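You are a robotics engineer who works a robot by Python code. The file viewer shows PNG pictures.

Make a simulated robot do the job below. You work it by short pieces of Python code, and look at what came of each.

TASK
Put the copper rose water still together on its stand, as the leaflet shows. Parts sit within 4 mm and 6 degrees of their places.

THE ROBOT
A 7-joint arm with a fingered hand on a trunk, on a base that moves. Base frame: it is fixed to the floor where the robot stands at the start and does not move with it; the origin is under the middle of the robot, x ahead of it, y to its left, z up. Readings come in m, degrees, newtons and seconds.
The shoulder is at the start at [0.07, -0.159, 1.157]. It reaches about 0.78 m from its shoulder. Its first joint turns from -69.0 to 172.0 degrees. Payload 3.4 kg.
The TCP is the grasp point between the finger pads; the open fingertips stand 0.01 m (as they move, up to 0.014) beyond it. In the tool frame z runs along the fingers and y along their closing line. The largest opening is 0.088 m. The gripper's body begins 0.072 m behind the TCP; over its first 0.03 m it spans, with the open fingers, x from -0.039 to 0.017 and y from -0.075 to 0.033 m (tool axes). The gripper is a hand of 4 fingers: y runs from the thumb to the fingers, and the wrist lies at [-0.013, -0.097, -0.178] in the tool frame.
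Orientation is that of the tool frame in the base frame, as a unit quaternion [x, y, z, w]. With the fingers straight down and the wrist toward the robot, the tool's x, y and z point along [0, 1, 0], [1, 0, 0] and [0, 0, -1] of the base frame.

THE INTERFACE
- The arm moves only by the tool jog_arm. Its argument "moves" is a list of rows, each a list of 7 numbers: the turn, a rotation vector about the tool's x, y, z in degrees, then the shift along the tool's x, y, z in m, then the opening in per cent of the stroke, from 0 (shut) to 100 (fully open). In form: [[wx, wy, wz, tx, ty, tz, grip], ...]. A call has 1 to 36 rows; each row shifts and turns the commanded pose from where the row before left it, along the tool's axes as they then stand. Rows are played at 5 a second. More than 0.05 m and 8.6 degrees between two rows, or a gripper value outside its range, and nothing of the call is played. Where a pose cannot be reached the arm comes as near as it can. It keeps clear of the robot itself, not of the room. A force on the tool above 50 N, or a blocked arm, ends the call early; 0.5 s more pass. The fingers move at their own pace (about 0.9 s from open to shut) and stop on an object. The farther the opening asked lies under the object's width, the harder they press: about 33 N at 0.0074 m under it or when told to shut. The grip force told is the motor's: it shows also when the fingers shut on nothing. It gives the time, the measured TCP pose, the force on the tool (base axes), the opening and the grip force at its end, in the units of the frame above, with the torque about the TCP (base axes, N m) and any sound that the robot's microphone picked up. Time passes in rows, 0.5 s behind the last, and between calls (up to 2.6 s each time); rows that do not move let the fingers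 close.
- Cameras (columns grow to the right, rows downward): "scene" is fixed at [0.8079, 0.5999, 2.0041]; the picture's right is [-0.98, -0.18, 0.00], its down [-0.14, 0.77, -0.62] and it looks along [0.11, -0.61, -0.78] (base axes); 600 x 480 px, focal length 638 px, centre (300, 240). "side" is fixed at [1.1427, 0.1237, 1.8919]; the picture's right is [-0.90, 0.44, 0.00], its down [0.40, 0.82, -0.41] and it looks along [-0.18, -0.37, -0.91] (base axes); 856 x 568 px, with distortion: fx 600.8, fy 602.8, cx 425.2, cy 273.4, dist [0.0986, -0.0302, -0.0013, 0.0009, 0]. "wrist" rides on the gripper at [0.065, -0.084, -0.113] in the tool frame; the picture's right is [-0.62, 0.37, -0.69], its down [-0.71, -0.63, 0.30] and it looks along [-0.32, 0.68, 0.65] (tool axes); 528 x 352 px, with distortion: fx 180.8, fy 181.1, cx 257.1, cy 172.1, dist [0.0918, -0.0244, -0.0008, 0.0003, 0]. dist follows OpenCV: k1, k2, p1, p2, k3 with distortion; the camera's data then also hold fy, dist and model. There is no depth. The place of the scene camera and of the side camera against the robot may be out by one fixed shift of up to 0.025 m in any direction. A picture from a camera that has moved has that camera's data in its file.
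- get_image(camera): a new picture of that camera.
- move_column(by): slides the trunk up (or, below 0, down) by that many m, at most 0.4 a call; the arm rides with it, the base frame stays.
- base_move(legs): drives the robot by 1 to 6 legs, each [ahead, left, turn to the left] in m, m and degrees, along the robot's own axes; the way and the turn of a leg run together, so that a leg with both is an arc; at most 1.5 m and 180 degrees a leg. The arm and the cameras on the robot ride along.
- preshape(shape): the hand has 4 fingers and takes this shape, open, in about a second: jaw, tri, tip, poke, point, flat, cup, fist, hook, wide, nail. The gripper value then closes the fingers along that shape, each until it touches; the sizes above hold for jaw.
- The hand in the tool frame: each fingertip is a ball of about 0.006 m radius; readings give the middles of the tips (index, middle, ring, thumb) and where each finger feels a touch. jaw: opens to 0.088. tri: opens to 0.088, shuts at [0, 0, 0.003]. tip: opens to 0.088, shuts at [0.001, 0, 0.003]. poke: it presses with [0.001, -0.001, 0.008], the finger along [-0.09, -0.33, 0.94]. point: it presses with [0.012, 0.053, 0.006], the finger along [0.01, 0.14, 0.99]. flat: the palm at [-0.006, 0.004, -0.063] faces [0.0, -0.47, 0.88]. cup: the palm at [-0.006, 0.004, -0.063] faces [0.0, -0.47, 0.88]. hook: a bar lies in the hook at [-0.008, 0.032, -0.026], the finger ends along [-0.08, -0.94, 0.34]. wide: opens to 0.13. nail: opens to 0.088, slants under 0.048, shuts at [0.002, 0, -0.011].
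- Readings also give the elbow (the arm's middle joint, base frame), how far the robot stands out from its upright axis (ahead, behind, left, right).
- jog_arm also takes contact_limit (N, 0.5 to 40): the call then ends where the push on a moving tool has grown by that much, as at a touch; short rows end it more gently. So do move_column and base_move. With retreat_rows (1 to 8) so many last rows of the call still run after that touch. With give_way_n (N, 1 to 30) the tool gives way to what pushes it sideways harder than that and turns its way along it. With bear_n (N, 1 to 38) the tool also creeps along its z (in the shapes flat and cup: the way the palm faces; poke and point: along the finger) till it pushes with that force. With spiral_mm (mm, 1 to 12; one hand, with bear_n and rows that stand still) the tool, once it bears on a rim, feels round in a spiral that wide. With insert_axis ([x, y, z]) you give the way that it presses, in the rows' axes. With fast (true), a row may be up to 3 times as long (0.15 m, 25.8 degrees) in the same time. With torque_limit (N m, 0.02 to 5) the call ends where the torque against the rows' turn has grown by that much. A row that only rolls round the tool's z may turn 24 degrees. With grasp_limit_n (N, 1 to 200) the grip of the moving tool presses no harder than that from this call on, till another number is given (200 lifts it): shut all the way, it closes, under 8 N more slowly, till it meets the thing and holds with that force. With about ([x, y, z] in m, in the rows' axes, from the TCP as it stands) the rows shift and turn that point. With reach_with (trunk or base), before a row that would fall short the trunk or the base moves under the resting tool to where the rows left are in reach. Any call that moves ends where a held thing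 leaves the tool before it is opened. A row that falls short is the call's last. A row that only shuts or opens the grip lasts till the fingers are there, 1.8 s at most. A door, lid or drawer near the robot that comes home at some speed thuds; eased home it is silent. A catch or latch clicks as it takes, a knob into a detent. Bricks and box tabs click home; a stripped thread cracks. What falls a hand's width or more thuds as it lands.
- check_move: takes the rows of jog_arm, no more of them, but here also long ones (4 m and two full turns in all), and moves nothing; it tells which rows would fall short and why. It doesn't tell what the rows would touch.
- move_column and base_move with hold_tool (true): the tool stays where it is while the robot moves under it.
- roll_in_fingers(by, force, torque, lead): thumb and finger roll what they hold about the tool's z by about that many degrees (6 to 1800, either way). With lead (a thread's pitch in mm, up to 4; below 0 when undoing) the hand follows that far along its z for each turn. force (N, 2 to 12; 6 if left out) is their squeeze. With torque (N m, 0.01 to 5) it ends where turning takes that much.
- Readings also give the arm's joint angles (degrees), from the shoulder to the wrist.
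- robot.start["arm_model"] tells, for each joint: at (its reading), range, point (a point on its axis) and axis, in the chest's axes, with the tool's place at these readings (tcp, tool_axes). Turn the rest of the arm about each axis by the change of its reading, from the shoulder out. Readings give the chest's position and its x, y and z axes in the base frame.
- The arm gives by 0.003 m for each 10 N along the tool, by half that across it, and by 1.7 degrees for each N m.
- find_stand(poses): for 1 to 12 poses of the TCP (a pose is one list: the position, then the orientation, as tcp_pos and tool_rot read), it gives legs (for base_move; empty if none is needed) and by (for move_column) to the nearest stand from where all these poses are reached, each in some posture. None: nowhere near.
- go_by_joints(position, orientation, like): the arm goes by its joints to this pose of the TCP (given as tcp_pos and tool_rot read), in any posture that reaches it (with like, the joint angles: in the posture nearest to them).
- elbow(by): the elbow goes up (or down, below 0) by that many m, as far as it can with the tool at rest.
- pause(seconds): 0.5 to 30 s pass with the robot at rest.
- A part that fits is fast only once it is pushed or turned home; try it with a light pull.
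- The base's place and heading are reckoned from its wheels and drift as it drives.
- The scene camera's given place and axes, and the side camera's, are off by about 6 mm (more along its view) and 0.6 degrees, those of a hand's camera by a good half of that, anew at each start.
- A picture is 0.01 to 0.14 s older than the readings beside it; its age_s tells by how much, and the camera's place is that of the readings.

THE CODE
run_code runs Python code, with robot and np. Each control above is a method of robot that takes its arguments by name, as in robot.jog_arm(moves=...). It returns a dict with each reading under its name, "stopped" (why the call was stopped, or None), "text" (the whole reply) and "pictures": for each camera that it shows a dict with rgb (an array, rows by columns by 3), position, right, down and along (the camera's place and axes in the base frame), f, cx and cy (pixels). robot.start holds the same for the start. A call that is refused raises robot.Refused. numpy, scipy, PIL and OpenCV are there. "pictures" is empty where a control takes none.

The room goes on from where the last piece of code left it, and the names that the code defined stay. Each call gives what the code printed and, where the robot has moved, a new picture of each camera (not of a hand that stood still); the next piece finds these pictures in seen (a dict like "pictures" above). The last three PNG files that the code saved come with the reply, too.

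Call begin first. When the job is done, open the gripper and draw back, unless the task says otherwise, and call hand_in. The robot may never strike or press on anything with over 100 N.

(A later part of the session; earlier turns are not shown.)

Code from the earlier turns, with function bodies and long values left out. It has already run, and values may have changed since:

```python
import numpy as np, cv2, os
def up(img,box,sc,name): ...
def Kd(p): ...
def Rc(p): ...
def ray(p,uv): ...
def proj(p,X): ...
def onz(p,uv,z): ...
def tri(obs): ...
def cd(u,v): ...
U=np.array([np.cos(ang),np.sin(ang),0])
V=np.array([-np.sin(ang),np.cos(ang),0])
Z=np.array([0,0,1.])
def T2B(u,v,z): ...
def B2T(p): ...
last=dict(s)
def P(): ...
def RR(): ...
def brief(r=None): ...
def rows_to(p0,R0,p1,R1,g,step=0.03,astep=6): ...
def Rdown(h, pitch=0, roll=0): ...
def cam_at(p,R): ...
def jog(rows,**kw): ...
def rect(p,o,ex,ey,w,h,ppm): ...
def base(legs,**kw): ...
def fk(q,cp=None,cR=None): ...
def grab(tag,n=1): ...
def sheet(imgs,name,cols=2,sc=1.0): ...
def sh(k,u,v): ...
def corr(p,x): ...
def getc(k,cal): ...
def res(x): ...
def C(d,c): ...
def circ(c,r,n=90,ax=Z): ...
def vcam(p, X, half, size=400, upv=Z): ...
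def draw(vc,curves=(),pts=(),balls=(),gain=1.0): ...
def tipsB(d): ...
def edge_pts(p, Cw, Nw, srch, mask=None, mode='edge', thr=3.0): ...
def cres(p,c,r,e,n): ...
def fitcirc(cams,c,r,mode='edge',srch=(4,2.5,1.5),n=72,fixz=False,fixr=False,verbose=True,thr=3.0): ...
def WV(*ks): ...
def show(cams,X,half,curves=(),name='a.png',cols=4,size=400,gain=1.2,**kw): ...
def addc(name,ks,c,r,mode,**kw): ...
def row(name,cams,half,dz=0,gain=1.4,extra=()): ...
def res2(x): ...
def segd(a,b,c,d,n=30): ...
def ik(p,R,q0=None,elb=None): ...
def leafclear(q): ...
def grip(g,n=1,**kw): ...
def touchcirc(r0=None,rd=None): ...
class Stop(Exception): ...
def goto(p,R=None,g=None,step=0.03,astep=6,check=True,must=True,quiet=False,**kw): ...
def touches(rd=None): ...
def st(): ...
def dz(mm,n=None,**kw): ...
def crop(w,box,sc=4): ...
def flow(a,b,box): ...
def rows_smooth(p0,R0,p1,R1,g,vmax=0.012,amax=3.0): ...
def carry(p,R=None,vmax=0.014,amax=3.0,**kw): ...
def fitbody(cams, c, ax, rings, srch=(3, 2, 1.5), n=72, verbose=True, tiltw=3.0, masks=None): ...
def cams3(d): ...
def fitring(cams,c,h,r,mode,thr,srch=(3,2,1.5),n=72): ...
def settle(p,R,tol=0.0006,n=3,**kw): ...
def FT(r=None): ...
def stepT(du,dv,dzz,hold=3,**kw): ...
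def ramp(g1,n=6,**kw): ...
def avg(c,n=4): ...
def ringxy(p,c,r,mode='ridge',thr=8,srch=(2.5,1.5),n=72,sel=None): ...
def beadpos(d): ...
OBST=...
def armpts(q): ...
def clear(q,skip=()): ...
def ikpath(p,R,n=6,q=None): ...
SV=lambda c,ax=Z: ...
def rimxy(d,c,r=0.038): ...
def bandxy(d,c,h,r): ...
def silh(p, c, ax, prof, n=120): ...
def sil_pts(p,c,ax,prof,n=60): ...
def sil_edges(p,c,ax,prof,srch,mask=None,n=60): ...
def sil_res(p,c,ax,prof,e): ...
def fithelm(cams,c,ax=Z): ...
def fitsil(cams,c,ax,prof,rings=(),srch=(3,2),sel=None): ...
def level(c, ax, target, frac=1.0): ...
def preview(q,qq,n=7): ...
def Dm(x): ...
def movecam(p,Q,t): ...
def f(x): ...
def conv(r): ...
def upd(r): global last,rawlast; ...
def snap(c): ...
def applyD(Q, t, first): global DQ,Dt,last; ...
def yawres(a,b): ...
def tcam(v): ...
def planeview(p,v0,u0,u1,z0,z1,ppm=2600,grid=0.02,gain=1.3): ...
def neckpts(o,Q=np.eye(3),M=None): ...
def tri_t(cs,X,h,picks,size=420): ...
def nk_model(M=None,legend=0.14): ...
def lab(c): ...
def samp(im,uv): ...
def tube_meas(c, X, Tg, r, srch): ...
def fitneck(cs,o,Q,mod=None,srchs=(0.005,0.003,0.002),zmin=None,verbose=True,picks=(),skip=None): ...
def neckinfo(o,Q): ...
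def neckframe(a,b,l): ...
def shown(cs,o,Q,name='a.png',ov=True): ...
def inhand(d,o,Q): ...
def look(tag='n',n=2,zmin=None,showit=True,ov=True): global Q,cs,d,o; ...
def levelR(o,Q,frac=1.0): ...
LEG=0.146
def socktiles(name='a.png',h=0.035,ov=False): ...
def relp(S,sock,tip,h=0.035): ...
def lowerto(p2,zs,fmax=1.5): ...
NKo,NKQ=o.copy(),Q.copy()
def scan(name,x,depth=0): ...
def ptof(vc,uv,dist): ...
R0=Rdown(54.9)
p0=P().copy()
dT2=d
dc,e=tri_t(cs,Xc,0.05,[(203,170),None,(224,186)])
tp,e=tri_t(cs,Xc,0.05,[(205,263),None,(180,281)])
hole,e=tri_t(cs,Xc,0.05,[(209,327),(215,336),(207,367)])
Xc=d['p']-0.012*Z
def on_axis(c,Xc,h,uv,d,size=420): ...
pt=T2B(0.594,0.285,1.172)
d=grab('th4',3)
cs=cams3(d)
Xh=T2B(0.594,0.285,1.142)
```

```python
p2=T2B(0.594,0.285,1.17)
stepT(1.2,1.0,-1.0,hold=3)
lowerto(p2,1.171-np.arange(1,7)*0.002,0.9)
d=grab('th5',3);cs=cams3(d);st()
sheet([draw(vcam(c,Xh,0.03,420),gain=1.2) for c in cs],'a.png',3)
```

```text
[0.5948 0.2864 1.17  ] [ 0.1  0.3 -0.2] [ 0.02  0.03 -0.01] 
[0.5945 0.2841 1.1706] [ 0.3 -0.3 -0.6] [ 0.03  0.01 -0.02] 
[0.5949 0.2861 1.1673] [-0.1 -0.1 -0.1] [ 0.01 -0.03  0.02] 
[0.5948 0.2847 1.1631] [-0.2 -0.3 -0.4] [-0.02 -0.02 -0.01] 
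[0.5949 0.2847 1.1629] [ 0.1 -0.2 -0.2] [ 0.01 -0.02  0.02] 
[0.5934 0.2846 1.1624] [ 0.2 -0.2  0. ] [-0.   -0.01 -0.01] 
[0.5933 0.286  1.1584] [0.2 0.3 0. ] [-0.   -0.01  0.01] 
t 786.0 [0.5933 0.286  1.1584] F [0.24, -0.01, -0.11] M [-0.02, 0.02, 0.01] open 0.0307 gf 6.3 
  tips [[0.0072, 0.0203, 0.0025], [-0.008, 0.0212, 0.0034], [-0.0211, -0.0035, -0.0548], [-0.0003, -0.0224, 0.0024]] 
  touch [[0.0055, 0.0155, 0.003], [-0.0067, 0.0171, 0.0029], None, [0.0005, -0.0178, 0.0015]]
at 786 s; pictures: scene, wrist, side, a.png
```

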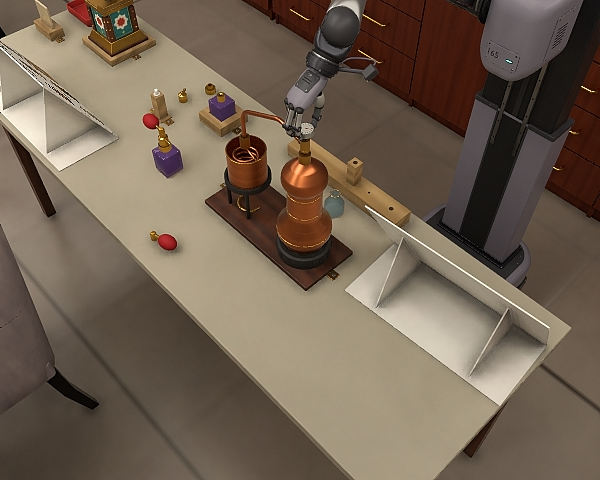

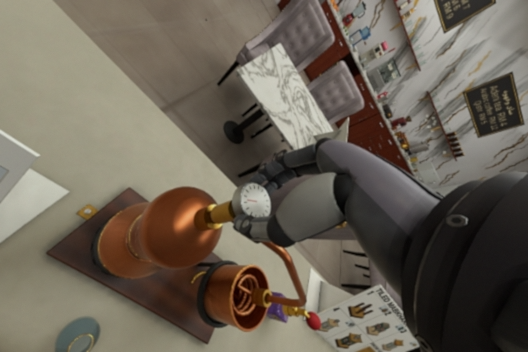

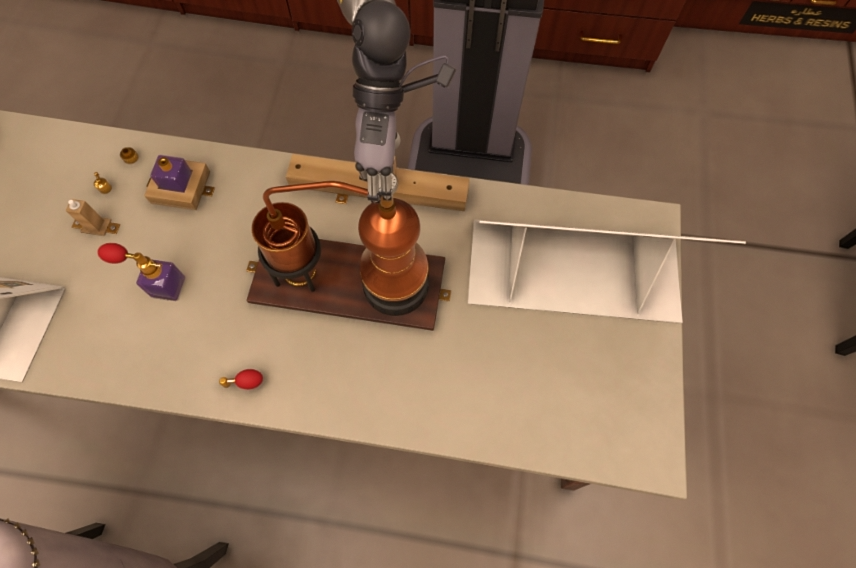

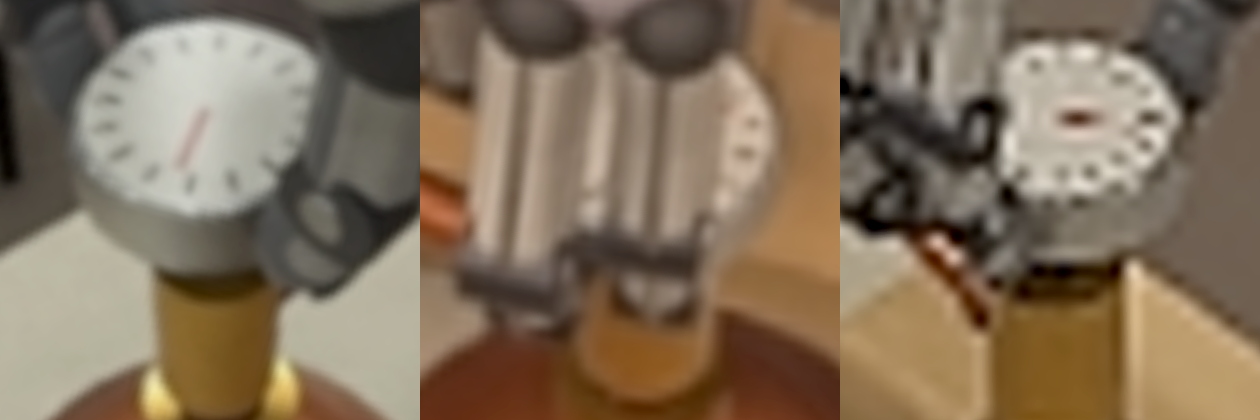

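```python
lowerto(p2,1.158-np.arange(1,12)*0.0018,0.7)
upd(robot.pause(seconds=1));st()
d=grab('th6',3);cs=cams3(d)
sheet([draw(vcam(c,Xh,0.03,420),gain=1.2) for c in cs],'a.png',3)
```

```text
[0.5916 0.2846 1.1566] [ 0.   0.  -0.3] [-0.02 -0.04  0.01] 
[0.5922 0.2855 1.1535] [ 0.1  0.3 -0.3] [-0.02 -0.01  0.  ] 
[0.5954 0.2844 1.1537] [ 0.  -0.1 -0.5] [-0.02 -0.01  0.02] 
[0.5928 0.2852 1.1502] [ 0.1 -0.2 -0.3] [0.01 0.02 0.01] 
[0.5948 0.2863 1.1484] [ 0.  -0.3 -0.4] [ 0.02 -0.01 -0.03] 
[0.593  0.2838 1.148 ] [ 0.  -0.  -0.4] [ 0.    0.   -0.01] 
[0.5944 0.2858 1.1447] [ 0.3 -0.4 -0.1] [-0.    0.02 -0.01] 
[0.594  0.2857 1.1445] [-0.   0.  -0.3] [-0.01  0.02  0.02] 
[0.5944 0.2854 1.1425] [-0.1  0.6  1.1] [ 0.01 -0.01 -0.01] 
force
t 793.7 [0.5945 0.2854 1.1424] F [0.05, 0.37, 2.05] M [0.02, 0.0, -0.02] open 0.03 gf 5.7 
  tips [[0.0072, 0.0203, 0.0025], [-0.0085, 0.0209, 0.0034], [-0.0211, -0.0035, -0.0548], [-0.0003, -0.0224, 0.0024]] 
  touch [[0.0058, 0.0155, 0.0036], [-0.0063, 0.0167, 0.0033], None, [-0.0001, -0.0182, 0.0023]]
at 794 s; pictures: scene, wrist, side, a.png
```

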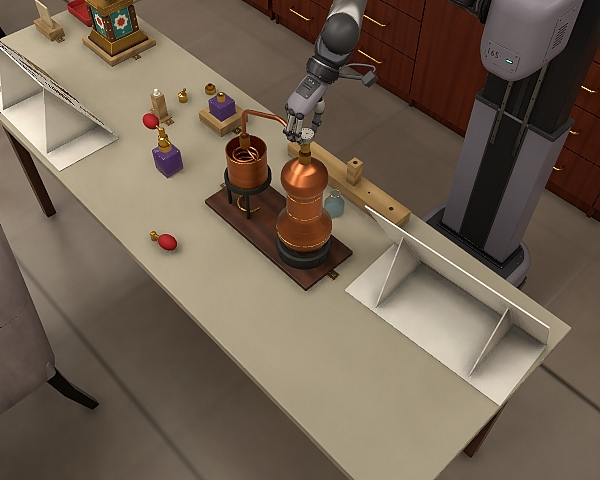

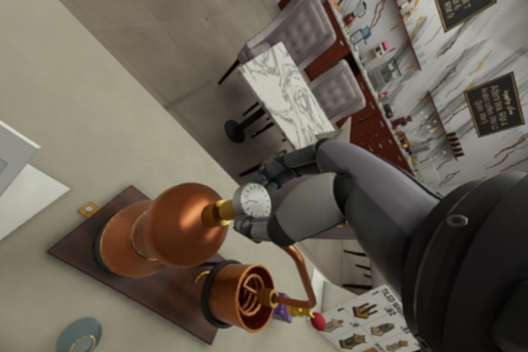

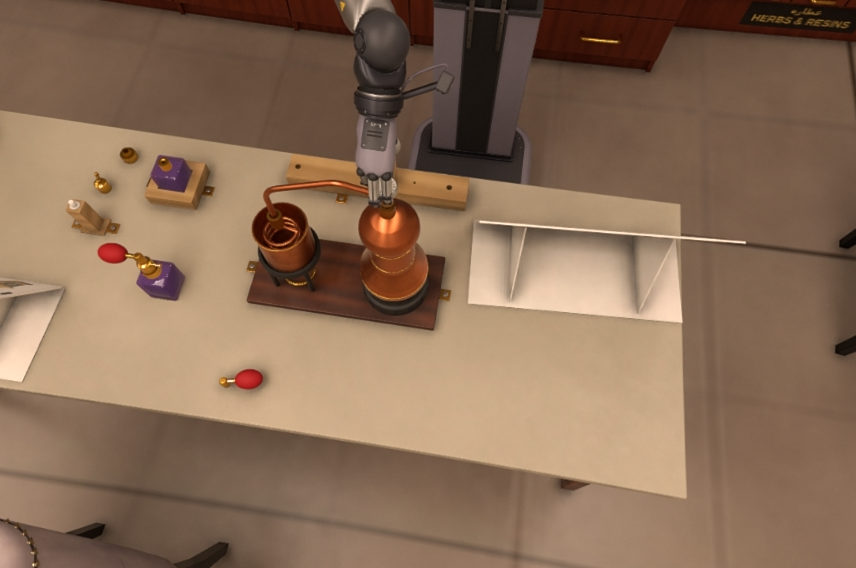

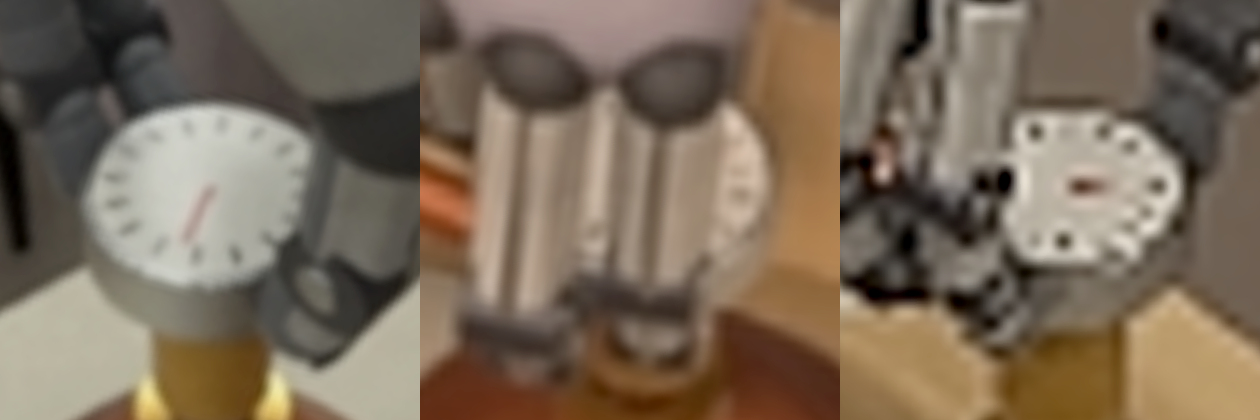

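```python
stepT(0,0,0.6,hold=2)
ramp(44,6);ramp(60,3)
goto(P()+0.05*Z,R0,step=0.006)
d=grab('th7',3);cs=cams3(d)
goto(T2B(0.66,0.17,1.19),R0,step=0.015)
d2=grab('th8',3)
sheet([draw(vcam(c,T2B(0.594,0.285,1.125),0.045,420),gain=1.2) for c in cs+cams3(d2)],'a.png',3)
cs=cams3(d2)
o,Q=fitneck(cs,NKo,NKQ,mod=nk_model(legend=LEG),zmin=lambda X,p:np.where(p[:,0]<0.005,X[:,2]>1.10,X[:,2]>1.015))
```

```text
[0.5945 0.2854 1.1424] [-0.4  0.6  2.6] [-0.02  0.01  0.02] 
t 797.1 [0.5935 0.2847 1.1414] F [0.0, 0.19, 1.04] M [0.0, -0.02, 0.01] open 0.0387 gf 0.0 
  tips [[0.0071, 0.0251, 0.0034], [-0.0078, 0.0248, 0.0032], [-0.021, -0.0065, -0.0474], [0.0016, -0.0259, 0.0025]] 
  touch None 
t 798.9 [0.5935 0.2847 1.1414] F [0.13, 0.02, -0.12] M [0.03, -0.01, -0.01] open 0.0523 gf 0.0 
  tips [[0.0072, 0.0323, 0.0032], [-0.0066, 0.0322, 0.0034], [-0.021, -0.0065, -0.0474], [0.0001, -0.0335, 0.0016]] 
  touch None 
at [0.5944 0.2845 1.1928] err mm [-0.6  0.7 -1.4] deg 0.1 stop None F [0.3, -0.3, -0.5] 
at [0.6598 0.1689 1.1914] err mm [ 0.8  0.8 -1.4] deg 0.3 stop None F [-0.5, 0.1, -0.4] 
n [35, 46, 31] med res 0.74
tee [0.5949 0.2826 1.1373] spig [0.5931 0.2815 1.0733] leg [0.7907 0.2814 0.9857] pitch(tee up) 1.6 roll(top +v) 1.0 yaw 0.4
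at 805 s; pictures: scene, wrist, side, a.png
```

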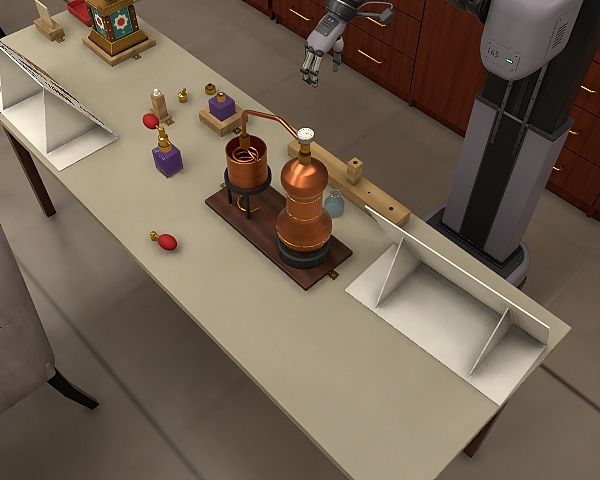

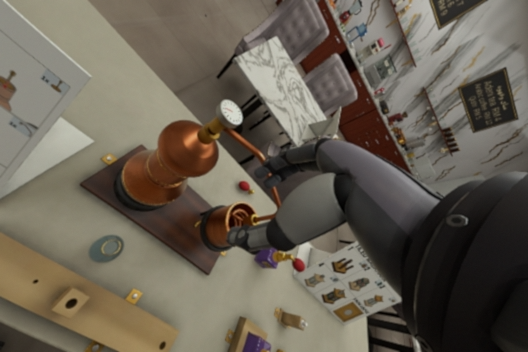

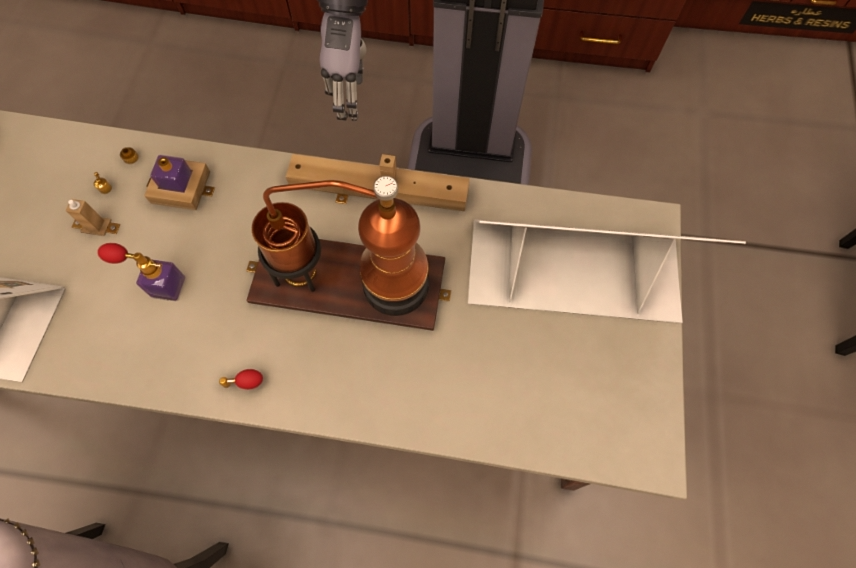

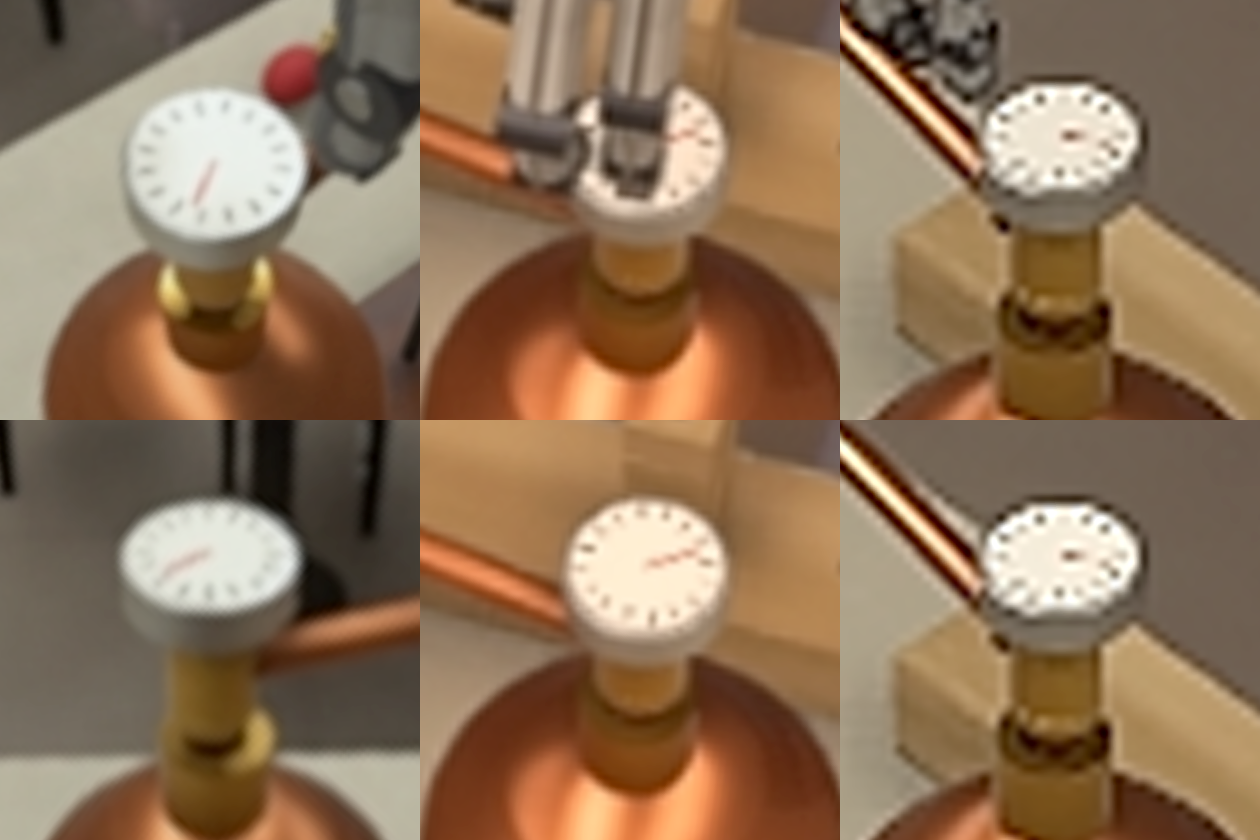

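```python
BV=[]
goto(T2B(0.72,0.13,1.0),R0,step=0.025)
for p,R in [(T2B(0.72,0.14,0.90),R0),(T2B(0.75,0.15,0.86),Rdown(80,15)),(T2B(0.84,0.16,0.85),Rdown(80,25))]:
    try:
        goto(p,R,step=0.015,astep=5);BV.append(grab('bottle',3));print(last['joint angles'])
    except Stop as ex: print(ex)
Xb=T2B(0.64,0.137,0.795);Xr=T2B(0.794,0.283,0.81)
sheet([draw(vcam(C(v,'wrist'),X_,h,420),gain=1.3) for X_,h in[(Xb,0.05),(Xr,0.085)] for v in BV],'a.png',3)
sheet([draw(vcam(C(BV[-1],c),X_,h,420),gain=1.3) for X_,h in[(Xb,0.05),(Xr,0.085)] for c in('side','scene')],'b.png',2)
```

```text
at [0.72   0.1316 0.9981] err mm [-0.9 -1.3  1.9] deg 0.4 stop None F [0.9, 0.1, 0.0] 
at [0.72   0.14   0.9007] err mm [ 0.   0.  -0.7] deg 0.3 stop None F [-0.3, 0.2, 0.0] 
[114.0, 58.0, 35.6, 110.1, -135.7, -36.5, 80.6]
at [0.7496 0.1505 0.8603] err mm [ 0.  -0.6 -0.3] deg 0.3 stop None F [-0.1, -0.1, 0.1] 
[90.9, 71.5, 52.7, 99.6, -165.0, -5.5, 72.0]
at [0.8412 0.1594 0.8511] err mm [-0.6  1.1 -1.1] deg 0.3 stop None F [-0.1, -0.4, -0.9] 
[74.4, 75.2, 65.1, 81.7, -143.1, 18.7, 44.8]
at 815 s; pictures: scene, wrist, side, a.png, b.png
```

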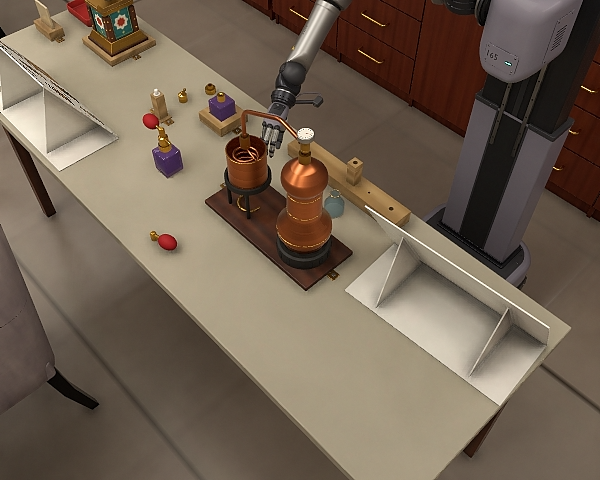

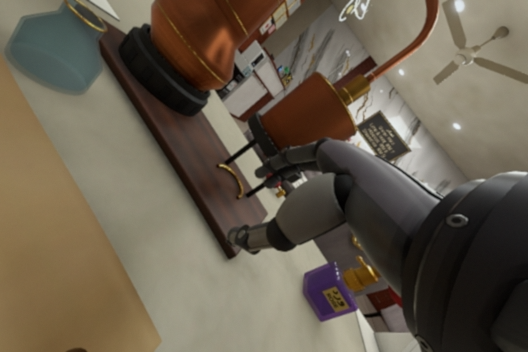

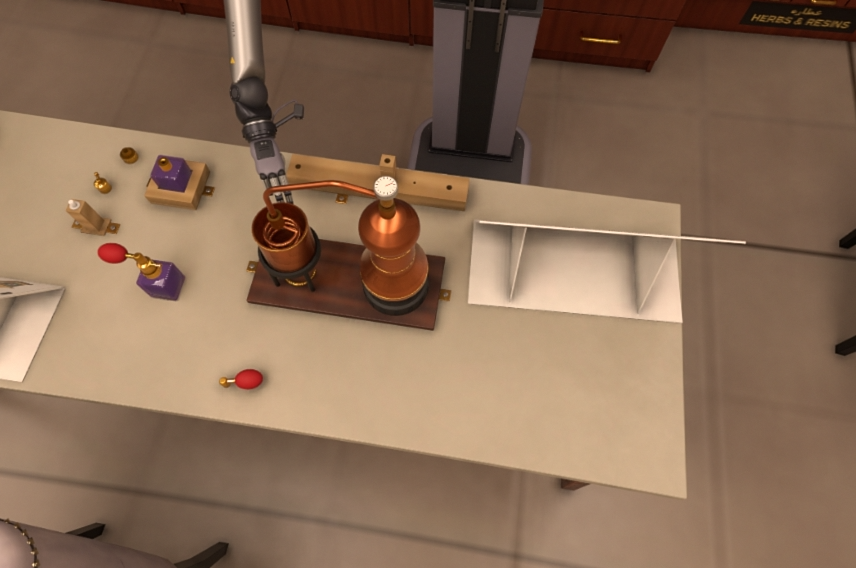

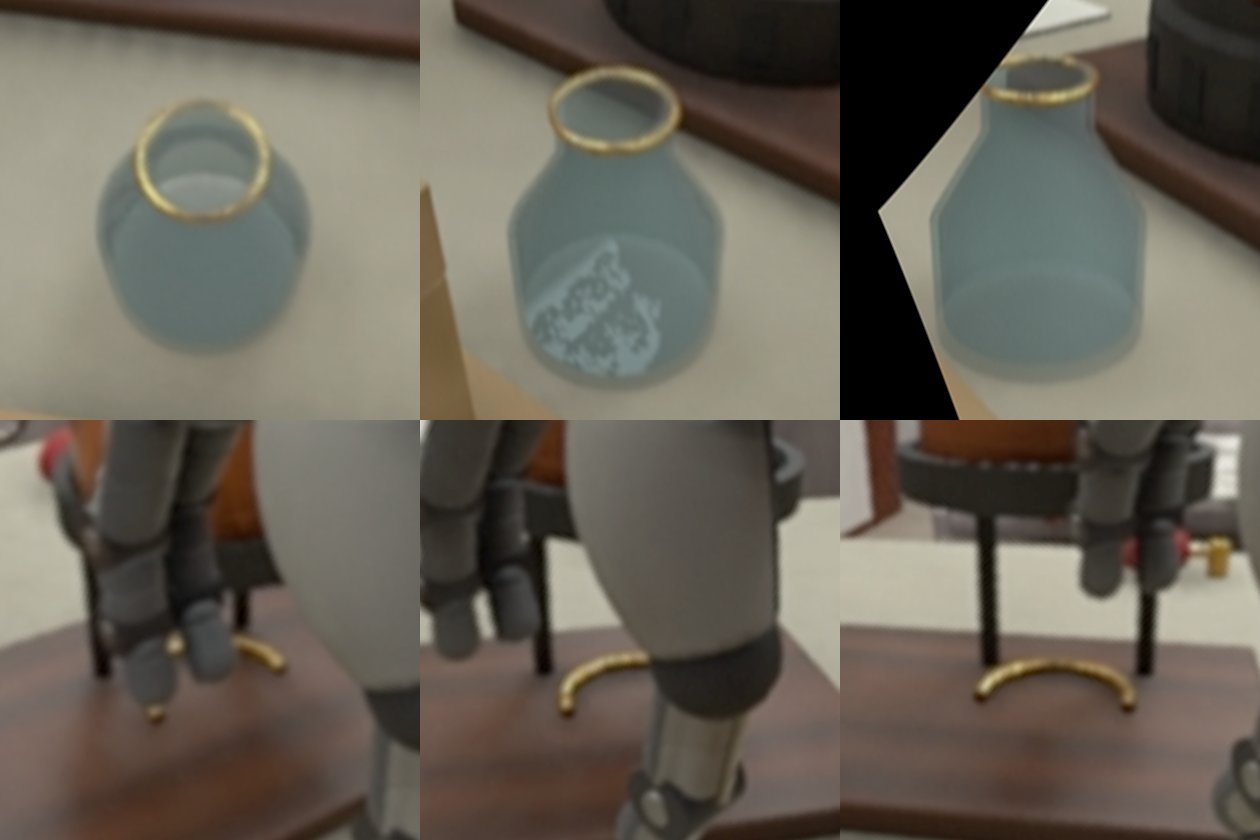

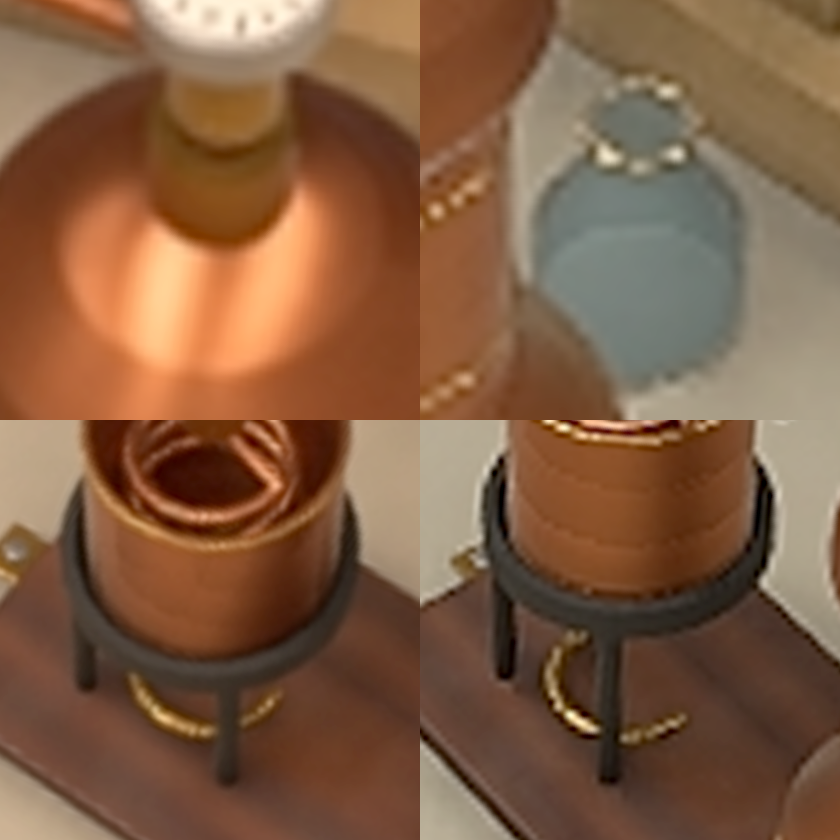

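```python
cb=[C(v,'wrist') for v in BV]+[C(BV[-1],'scene')]
bt,e=tri_t(cb,Xb,0.05,[(203,160),(195,110),(200,80),(220,123)]);print('top',B2T(bt),e)
bb,e=tri_t(cb[:3],Xb,0.05,[(205,262),(198,312),(200,322)]);print('bottom',B2T(bb),e)
cr=[C(v,'wrist') for v in BV]+[C(BV[-1],'side'),C(BV[-1],'scene')]
e1,e=tri_t(cr,Xr,0.085,[(155,293),(146,290),(141,275),(279,279),(262,299)]);print('ring end L',B2T(e1),e)
e2,e=tri_t(cr,Xr,0.085,[(281,244),None,(289,285),None,None]);print('ring end R',B2T(e2),e)
l1,e=tri_t(cr,Xr,0.085,[(102,254),(124,251),(151,245),(228,362),(190,360)]);print('leg L',B2T(l1),e)
l2,e=tri_t(cr,Xr,0.085,[None,None,(305,252),(86,268),(87,258)]);print('leg R',B2T(l2),e)
bx=B2T(bt)
def botcurves(c0,z0):
    return [circ(c0*[1,1,0]+Z*(z0+h),r) for h,r in[(0,0.025),(0.033,0.025),(0.055,0.0135),(0.066,0.0135)]]
sheet([draw(vcam(c,Xb,0.05,420),botcurves(bt,0.762),gain=1.3) for c in cb]+[draw(vcam(c,T2B(0.794,0.283,0.78),0.06,420),[circ(T2B(0.794,0.283,0.777),0.03)],gain=1.4) for c in cr[1:]],'a.png',4)
```

```text
top [0.6382 0.1352 0.8263] [0.6 1.2 1.3 0.6]
bottom [0.6391 0.1341 0.7624] [0.9 2.  1.2]
ring end L [0.7646 0.2789 0.7797] [1.7 2.  1.1 2.9 0.3]
ring end R [0.8273 0.2783 0.7813] [0.3 0.3]
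leg L [0.7596 0.3196 0.7751] [0.7 1.7 1.2 2.2 0.8]
leg R [0.8304 0.3208 0.7757] [2.6 0.7 1.9]
at 815 s; pictures: a.png
```

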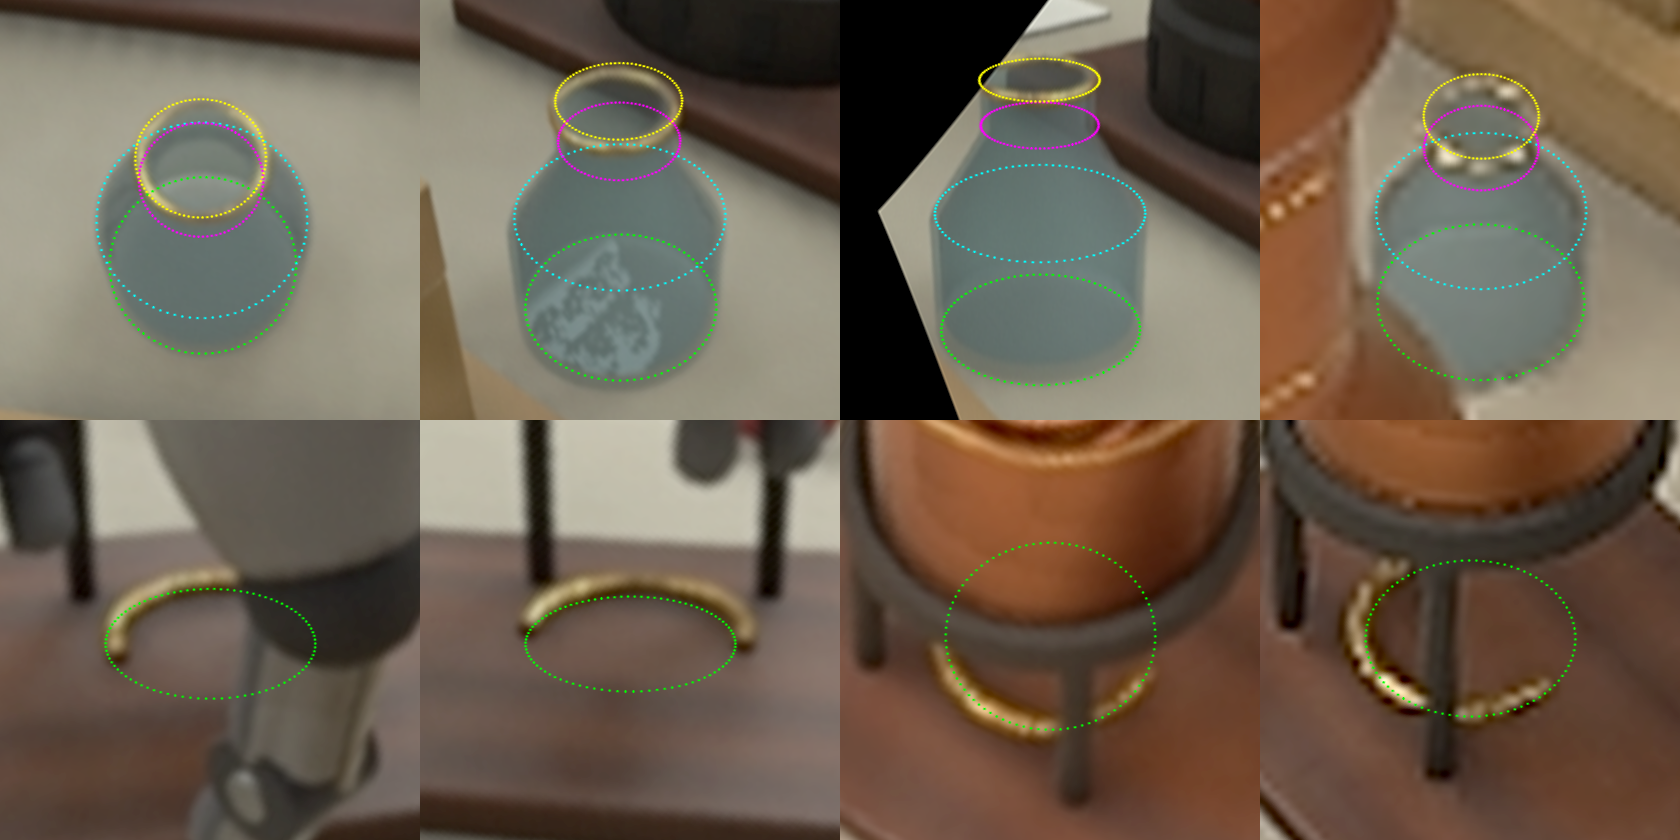

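```python
def Rside(psi,th):
    h=np.radians(54.9+psi);f=np.array([np.cos(h),np.sin(h),0]);th=np.radians(th)
    z=f*np.cos(th)-Z*np.sin(th);x=f*np.sin(th)+Z*np.cos(th);return np.array([x,np.cross(z,x),z]).T
def plan(c,z,u0,u1,v0,v1,ppm=2000):
    im=rect(c,T2B(u0,v1,z),U,-V,u1-u0,v1-v0,ppm);im=np.ascontiguousarray(np.clip(255*(im/255.)**(1/1.3),0,255).astype(np.uint8))
    for u in np.arange(np.ceil(u0*20)/20,u1,0.05):
        x=int((u-u0)*ppm);cv2.line(im,(x,0),(x,12),(0,255,0));cv2.putText(im,'%.2f'%u,(x+2,22),0,0.4,(0,255,0))
    for v in np.arange(np.ceil(v0*50)/50,v1,0.02):
        y=int((v1-v)*ppm);cv2.line(im,(0,y),(14,y),(0,255,0));cv2.putText(im,'%.2f'%v,(16,y+4),0,0.4,(0,255,0))
    return im
sheet([plan(C(d2,'side'),0.802,0.6,0.92,-0.01,0.12),plan(C(BV[2],'wrist'),0.776,0.65,0.92,0.17,0.37),plan(C(d2,'wrist'),0.802,0.6,0.92,-0.01,0.12),plan(C(d2,'side'),0.776,0.65,0.92,0.17,0.37)],'a.png',2)
OBST['tee']=[T2B(0.594,0.284,0)[:2],0.02,1.15];OBST['post']=[T2B(0.651,0.054,0)[:2],0.018,0.871]
for q0 in ([100,60,35,110,-135,-36,80],[90,70,50,100,-60,40,0],[90,70,50,100,60,-40,-100],[100,50,0,100,0,50,0]):
    for p in (T2B(0.78,0.053,0.826),T2B(0.795,0.284,0.80)):
        q,e=ik(p,Rside(25,28),q0);print(q.round(),round(e,2),B2T(fk(q)[2][3]).round(2),B2T(fk(q)[2][5]).round(3),clear(q))
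```

```text
[ 145.  147.   14.  112. -164.  -18.   98.] 53.66 [ 0.82 -0.41  0.99] [ 0.826 -0.125  0.919] {'upper': (408, 'post'), 'fore': (199, 'post'), 'hand': (134, 'post'), 'cam': (147, 'post')}
[ 70.  38.  50.  59. -19.  41.  40.] 0.02 [ 0.81 -0.09  1.1 ] [0.776 0.095 0.872] {'upper': (251, 'post'), 'fore': (76, 'post'), 'hand': (-32, 'tripod'), 'cam': (41, 'bucket')}
[ 66.  72.  48. 115. -37.  71.  29.] 0.0 [ 0.92 -0.21  1.14] [ 0.761 -0.136  0.898] {'upper': (384, 'post'), 'fore': (165, 'post'), 'hand': (100, 'post'), 'cam': (109, 'post')}
[ 63.  42.  67.  59. -24.  38.  30.] 0.01 [ 0.82 -0.1   1.08] [0.776 0.095 0.872] {'upper': (252, 'post'), 'fore': (76, 'post'), 'hand': (-32, 'tripod'), 'cam': (41, 'bucket')}
[  72.   70.   41.  115.  144.  -73. -149.] 0.01 [ 0.91 -0.2   1.14] [ 0.761 -0.136  0.898] {'upper': (381, 'post'), 'fore': (165, 'post'), 'hand': (100, 'post'), 'cam': (109, 'post')}
[  69.   39.   53.   59.  160.  -40. -142.] 0.01 [ 0.81 -0.09  1.1 ] [0.776 0.095 0.872] {'upper': (251, 'post'), 'fore': (76, 'post'), 'hand': (-32, 'tripod'), 'cam': (41, 'bucket')}
[ 88.  58.  18. 115. -30.  80.  43.] 0.01 [ 0.89 -0.15  1.16] [ 0.761 -0.136  0.898] {'upper': (361, 'post'), 'fore': (165, 'post'), 'hand': (100, 'post'), 'cam': (109, 'post')}
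[ 77.  32.  31.  59. -13.  43.  52.] 0.01 [ 0.79 -0.07  1.12] [0.776 0.095 0.872] {'upper': (246, 'post'), 'fore': (76, 'post'), 'hand': (-32, 'tripod'), 'cam': (41, 'bucket')}
at 815 s; pictures: a.png
```

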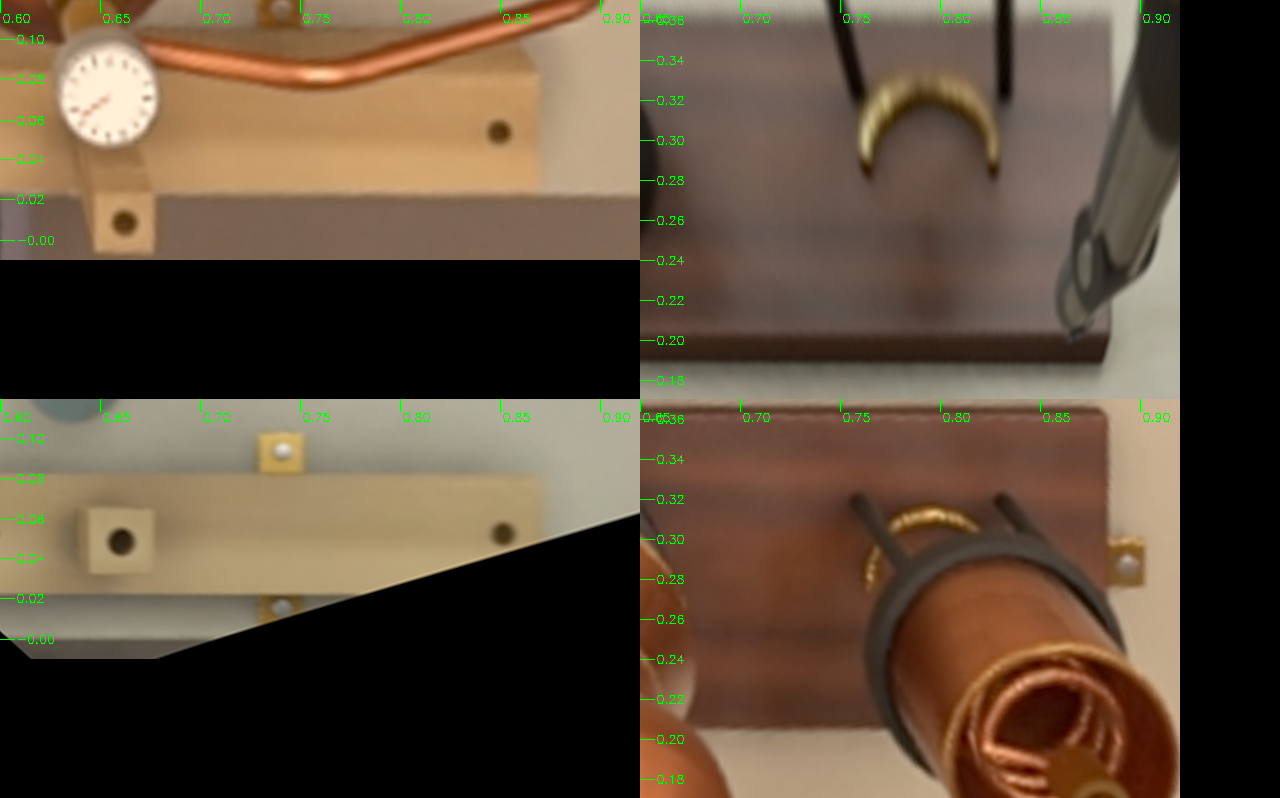

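```python
goto(T2B(0.75,0.15,0.87),Rdown(80,15),step=0.015,astep=4)
goto(T2B(0.72,0.14,0.90),R0,step=0.015,astep=4);print(last['joint angles'])
goto(T2B(0.6385,0.1345,0.88),R0,step=0.015,astep=4);print(last['joint angles'])
ramp(50,2)
b1=grab('bot0',2)
goto(T2B(0.6385,0.1345,0.845),R0,step=0.008)
b2=grab('bot0',2)
Xb=T2B(0.6385,0.135,0.82)
sheet([draw(vcam(C(v,c),Xb,0.04,420),[circ(bt,0.013)],gain=1.2) for v,c in[(b1,'wrist'),(b2,'wrist'),(b2,'scene')]],'a.png',3)
c_,r_,E=fitcirc([C(v,'wrist') for v in BV+[b1,b2]]+[C(BV[-1],'scene')],bt,0.013,mode='bright') if False else (None,None,None)
```

```text
at [0.7487 0.1491 0.8691] err mm [ 1.6 -0.   0.9] deg 0.2 stop None F [0.3, 0.5, -0.2] 
at [0.7206 0.1401 0.9006] err mm [-0.6  0.3 -0.6] deg 0.2 stop None F [-0.1, -0.9, -0.4] 
[84.6, 67.5, 71.8, 109.6, -136.0, -46.8, 65.0]
at [0.6382 0.1352 0.878 ] err mm [-0.2 -0.7  2. ] deg 0.2 stop None F [0.0, -0.1, 0.3] 
[81.2, 55.1, 71.7, 110.7, -144.4, -54.8, 79.9]
t 822.0 [0.6384 0.1352 0.8781] F [-0.16, 0.1, -0.12] M [-0.03, -0.01, 0.02] open 0.0428 gf 0.1 
  tips [[0.0067, 0.0283, 0.0034], [-0.0065, 0.0284, 0.0034], [-0.021, -0.0065, -0.0474], [-0.0003, -0.0278, 0.0038]] 
  touch None 
at [0.6382 0.1333 0.8473] err mm [ 0.9  0.8 -2.3] deg 0.2 stop None F [-0.6, -0.4, -0.1]
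at 824 s; pictures: scene, wrist, side, a.png
```

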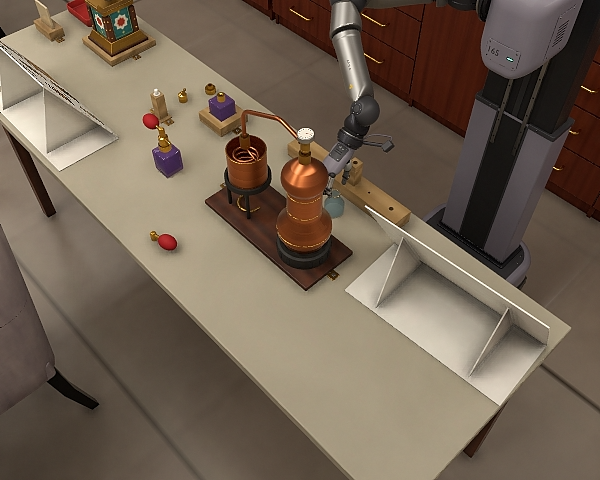

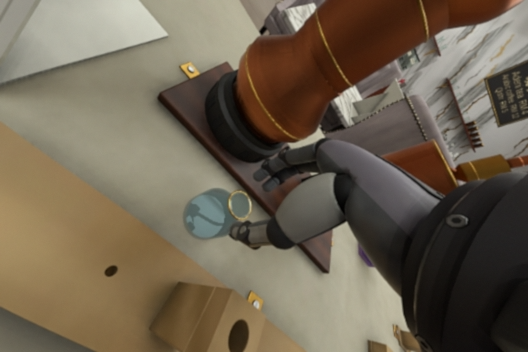

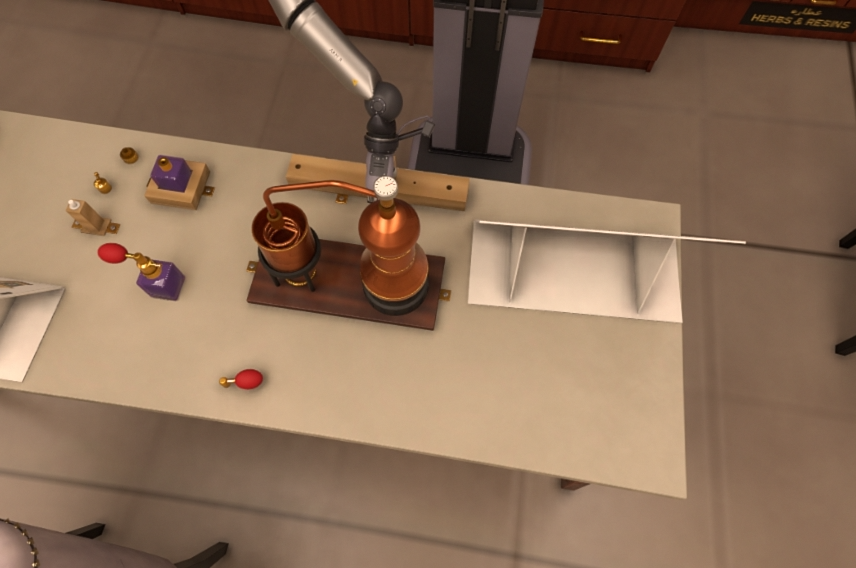

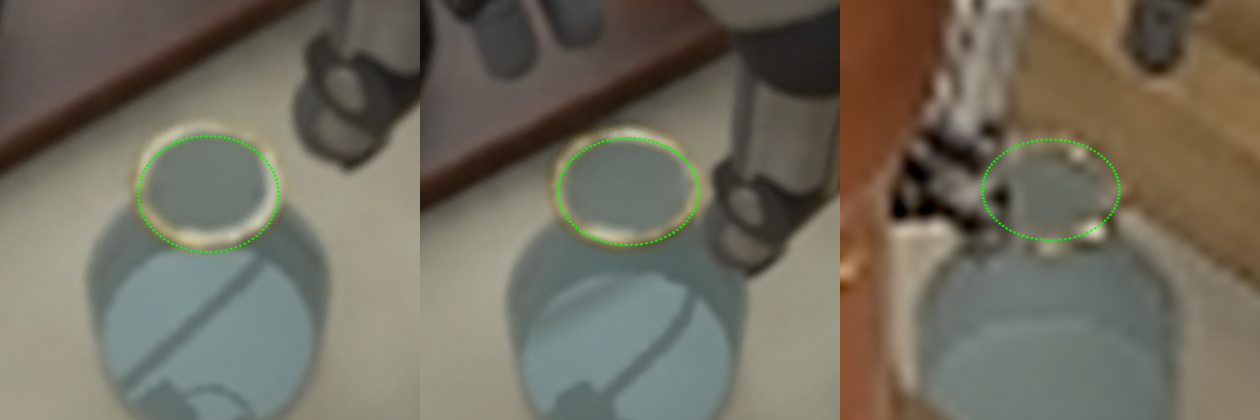

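```python
pg=T2B(0.6385,0.1352,0.8238)
goto(pg+0.008*Z,R0,step=0.005)
goto(pg,R0,step=0.003,contact_limit=3)
settle(pg,R0,tol=0.0009,n=3)
ramp(36,3)
grip(10,6,grasp_limit_n=6)
upd(robot.pause(seconds=1));st()
b3=grab('bot1',2)
sheet([draw(vcam(C(b3,c),T2B(0.6385,0.135,0.805),0.05,420),gain=1.2) for c in('wrist','scene')],'a.png',3)
```

```text
at [0.6387 0.1368 0.8305] err mm [-1.1 -1.3  1.3] deg 0.5 stop None F [0.6, -0.9, -0.5] 
at [0.6388 0.1355 0.8233] err mm [-0.4 -0.1  0.5] deg 0.3 stop None F [0.1, 0.2, 0.2] 
settled [0.6388 0.1355 0.8233] err [-0.4 -0.1  0.5] deg 0.3
t 828.0 [0.6388 0.1353 0.8232] F [0.1, 0.17, -0.01] M [0.02, -0.01, -0.01] open 0.0317 gf 0.1 
  tips [[0.0072, 0.0225, 0.0028], [-0.008, 0.0221, 0.0031], [-0.021, -0.0065, -0.0474], [-0.0008, -0.0226, 0.0033]] 
  touch None 
grip 10 open 0.0224 gf 6.0 tips [[0.0085, 0.0174, 0.0031], [-0.0069, 0.018, 0.003], [-0.0208, -0.0057, -0.052], [-0.0001, -0.0153, 0.0026]] F [0.2, -0.2, -0.3] None {'touch': [[0.0076, 0.0122, 0.0032], [-0.0064, 0.0125, 0.0031], None, [0.0009, -0.011, 0.0022]]}
t 830.7 [0.6397 0.1334 0.8244] F [0.08, -0.01, 0.3] M [-0.02, -0.02, -0.01] open 0.0224 gf 5.4 
  tips [[0.0085, 0.0174, 0.0031], [-0.0069, 0.018, 0.003], [-0.0209, -0.0043, -0.0549], [-0.0001, -0.0153, 0.0026]] 
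  touch [[0.0074, 0.0124, 0.0024], [-0.0065, 0.0131, 0.0032], None, [0.0015, -0.0104, 0.0027]]
at 831 s; pictures: scene, wrist, side, a.png
```

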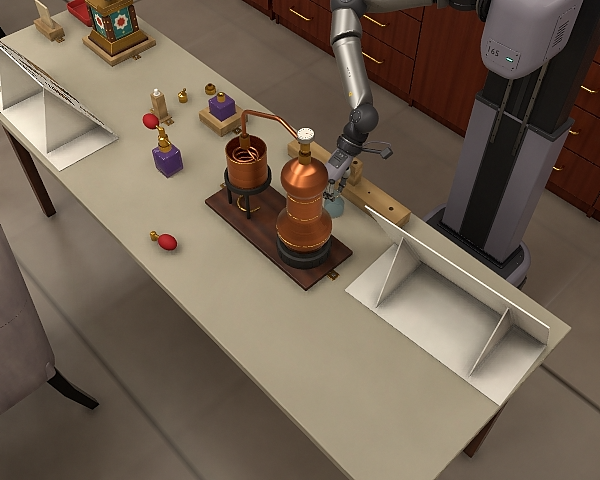

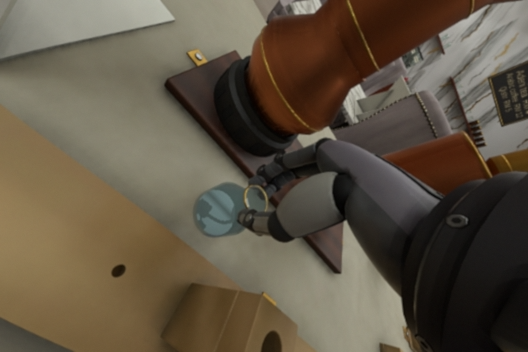

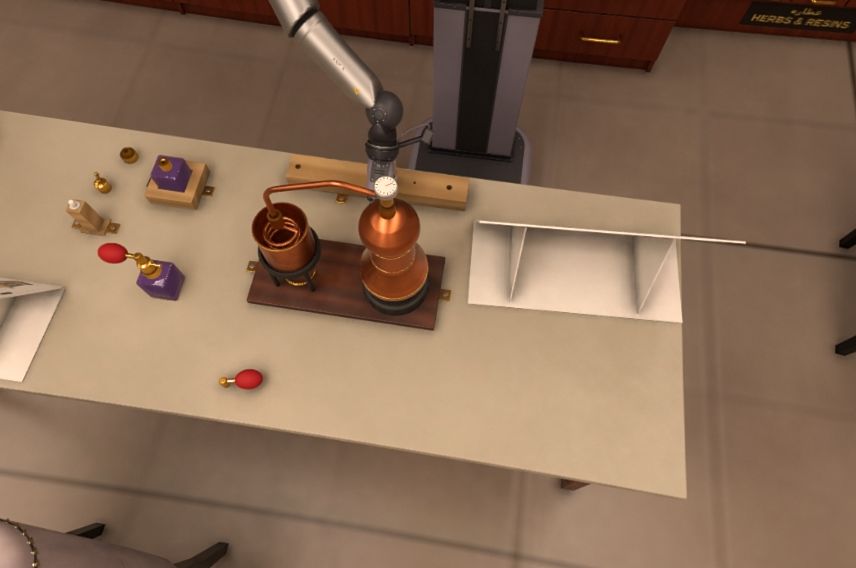

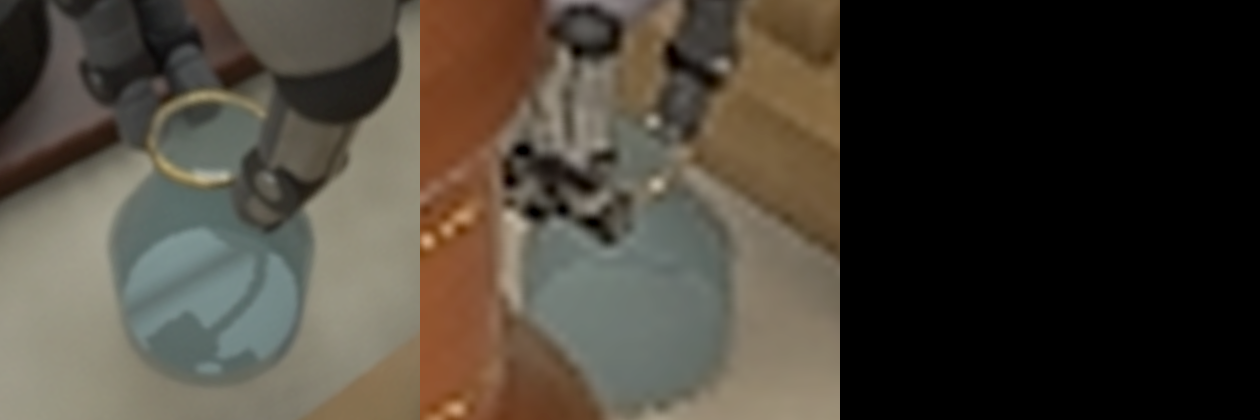

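```python
zb0=P()[2];p0=P().copy()
stepT(0,0,2,hold=1);stepT(0,0,2,hold=2)
upd(robot.pause(seconds=2));st()
b4=grab('bot2',2)
Xt=lambda v,z:v['p']+v['R']@[0,0,z]
sheet([draw(vcam(C(v,'wrist'),Xt(v,0.02),0.05,500),gain=1.2) for v in(b3,b4)],'a.png',2)
```

```text
[0.6386 0.1338 0.8267] [-1.3  0.5  0.6] [0.   0.   0.04] 
[0.6388 0.133  0.8286] [ 0.1  0.1 -0.2] [ 0.01 -0.02 -0.04] 
t 834.8 [0.6387 0.133  0.8286] F [0.07, 0.05, -0.58] M [0.02, 0.0, 0.01] open 0.0208 gf 6.0 
  tips [[0.007, 0.0169, 0.0035], [-0.0065, 0.0174, 0.0029], [-0.0209, -0.0043, -0.0549], [-0.0004, -0.0168, 0.0021]] 
  touch [[0.0059, 0.0121, 0.0039], [-0.0063, 0.0124, 0.0039], None, [-0.0003, -0.0108, 0.0018]]
at 835 s; pictures: scene, wrist, side, a.png
```

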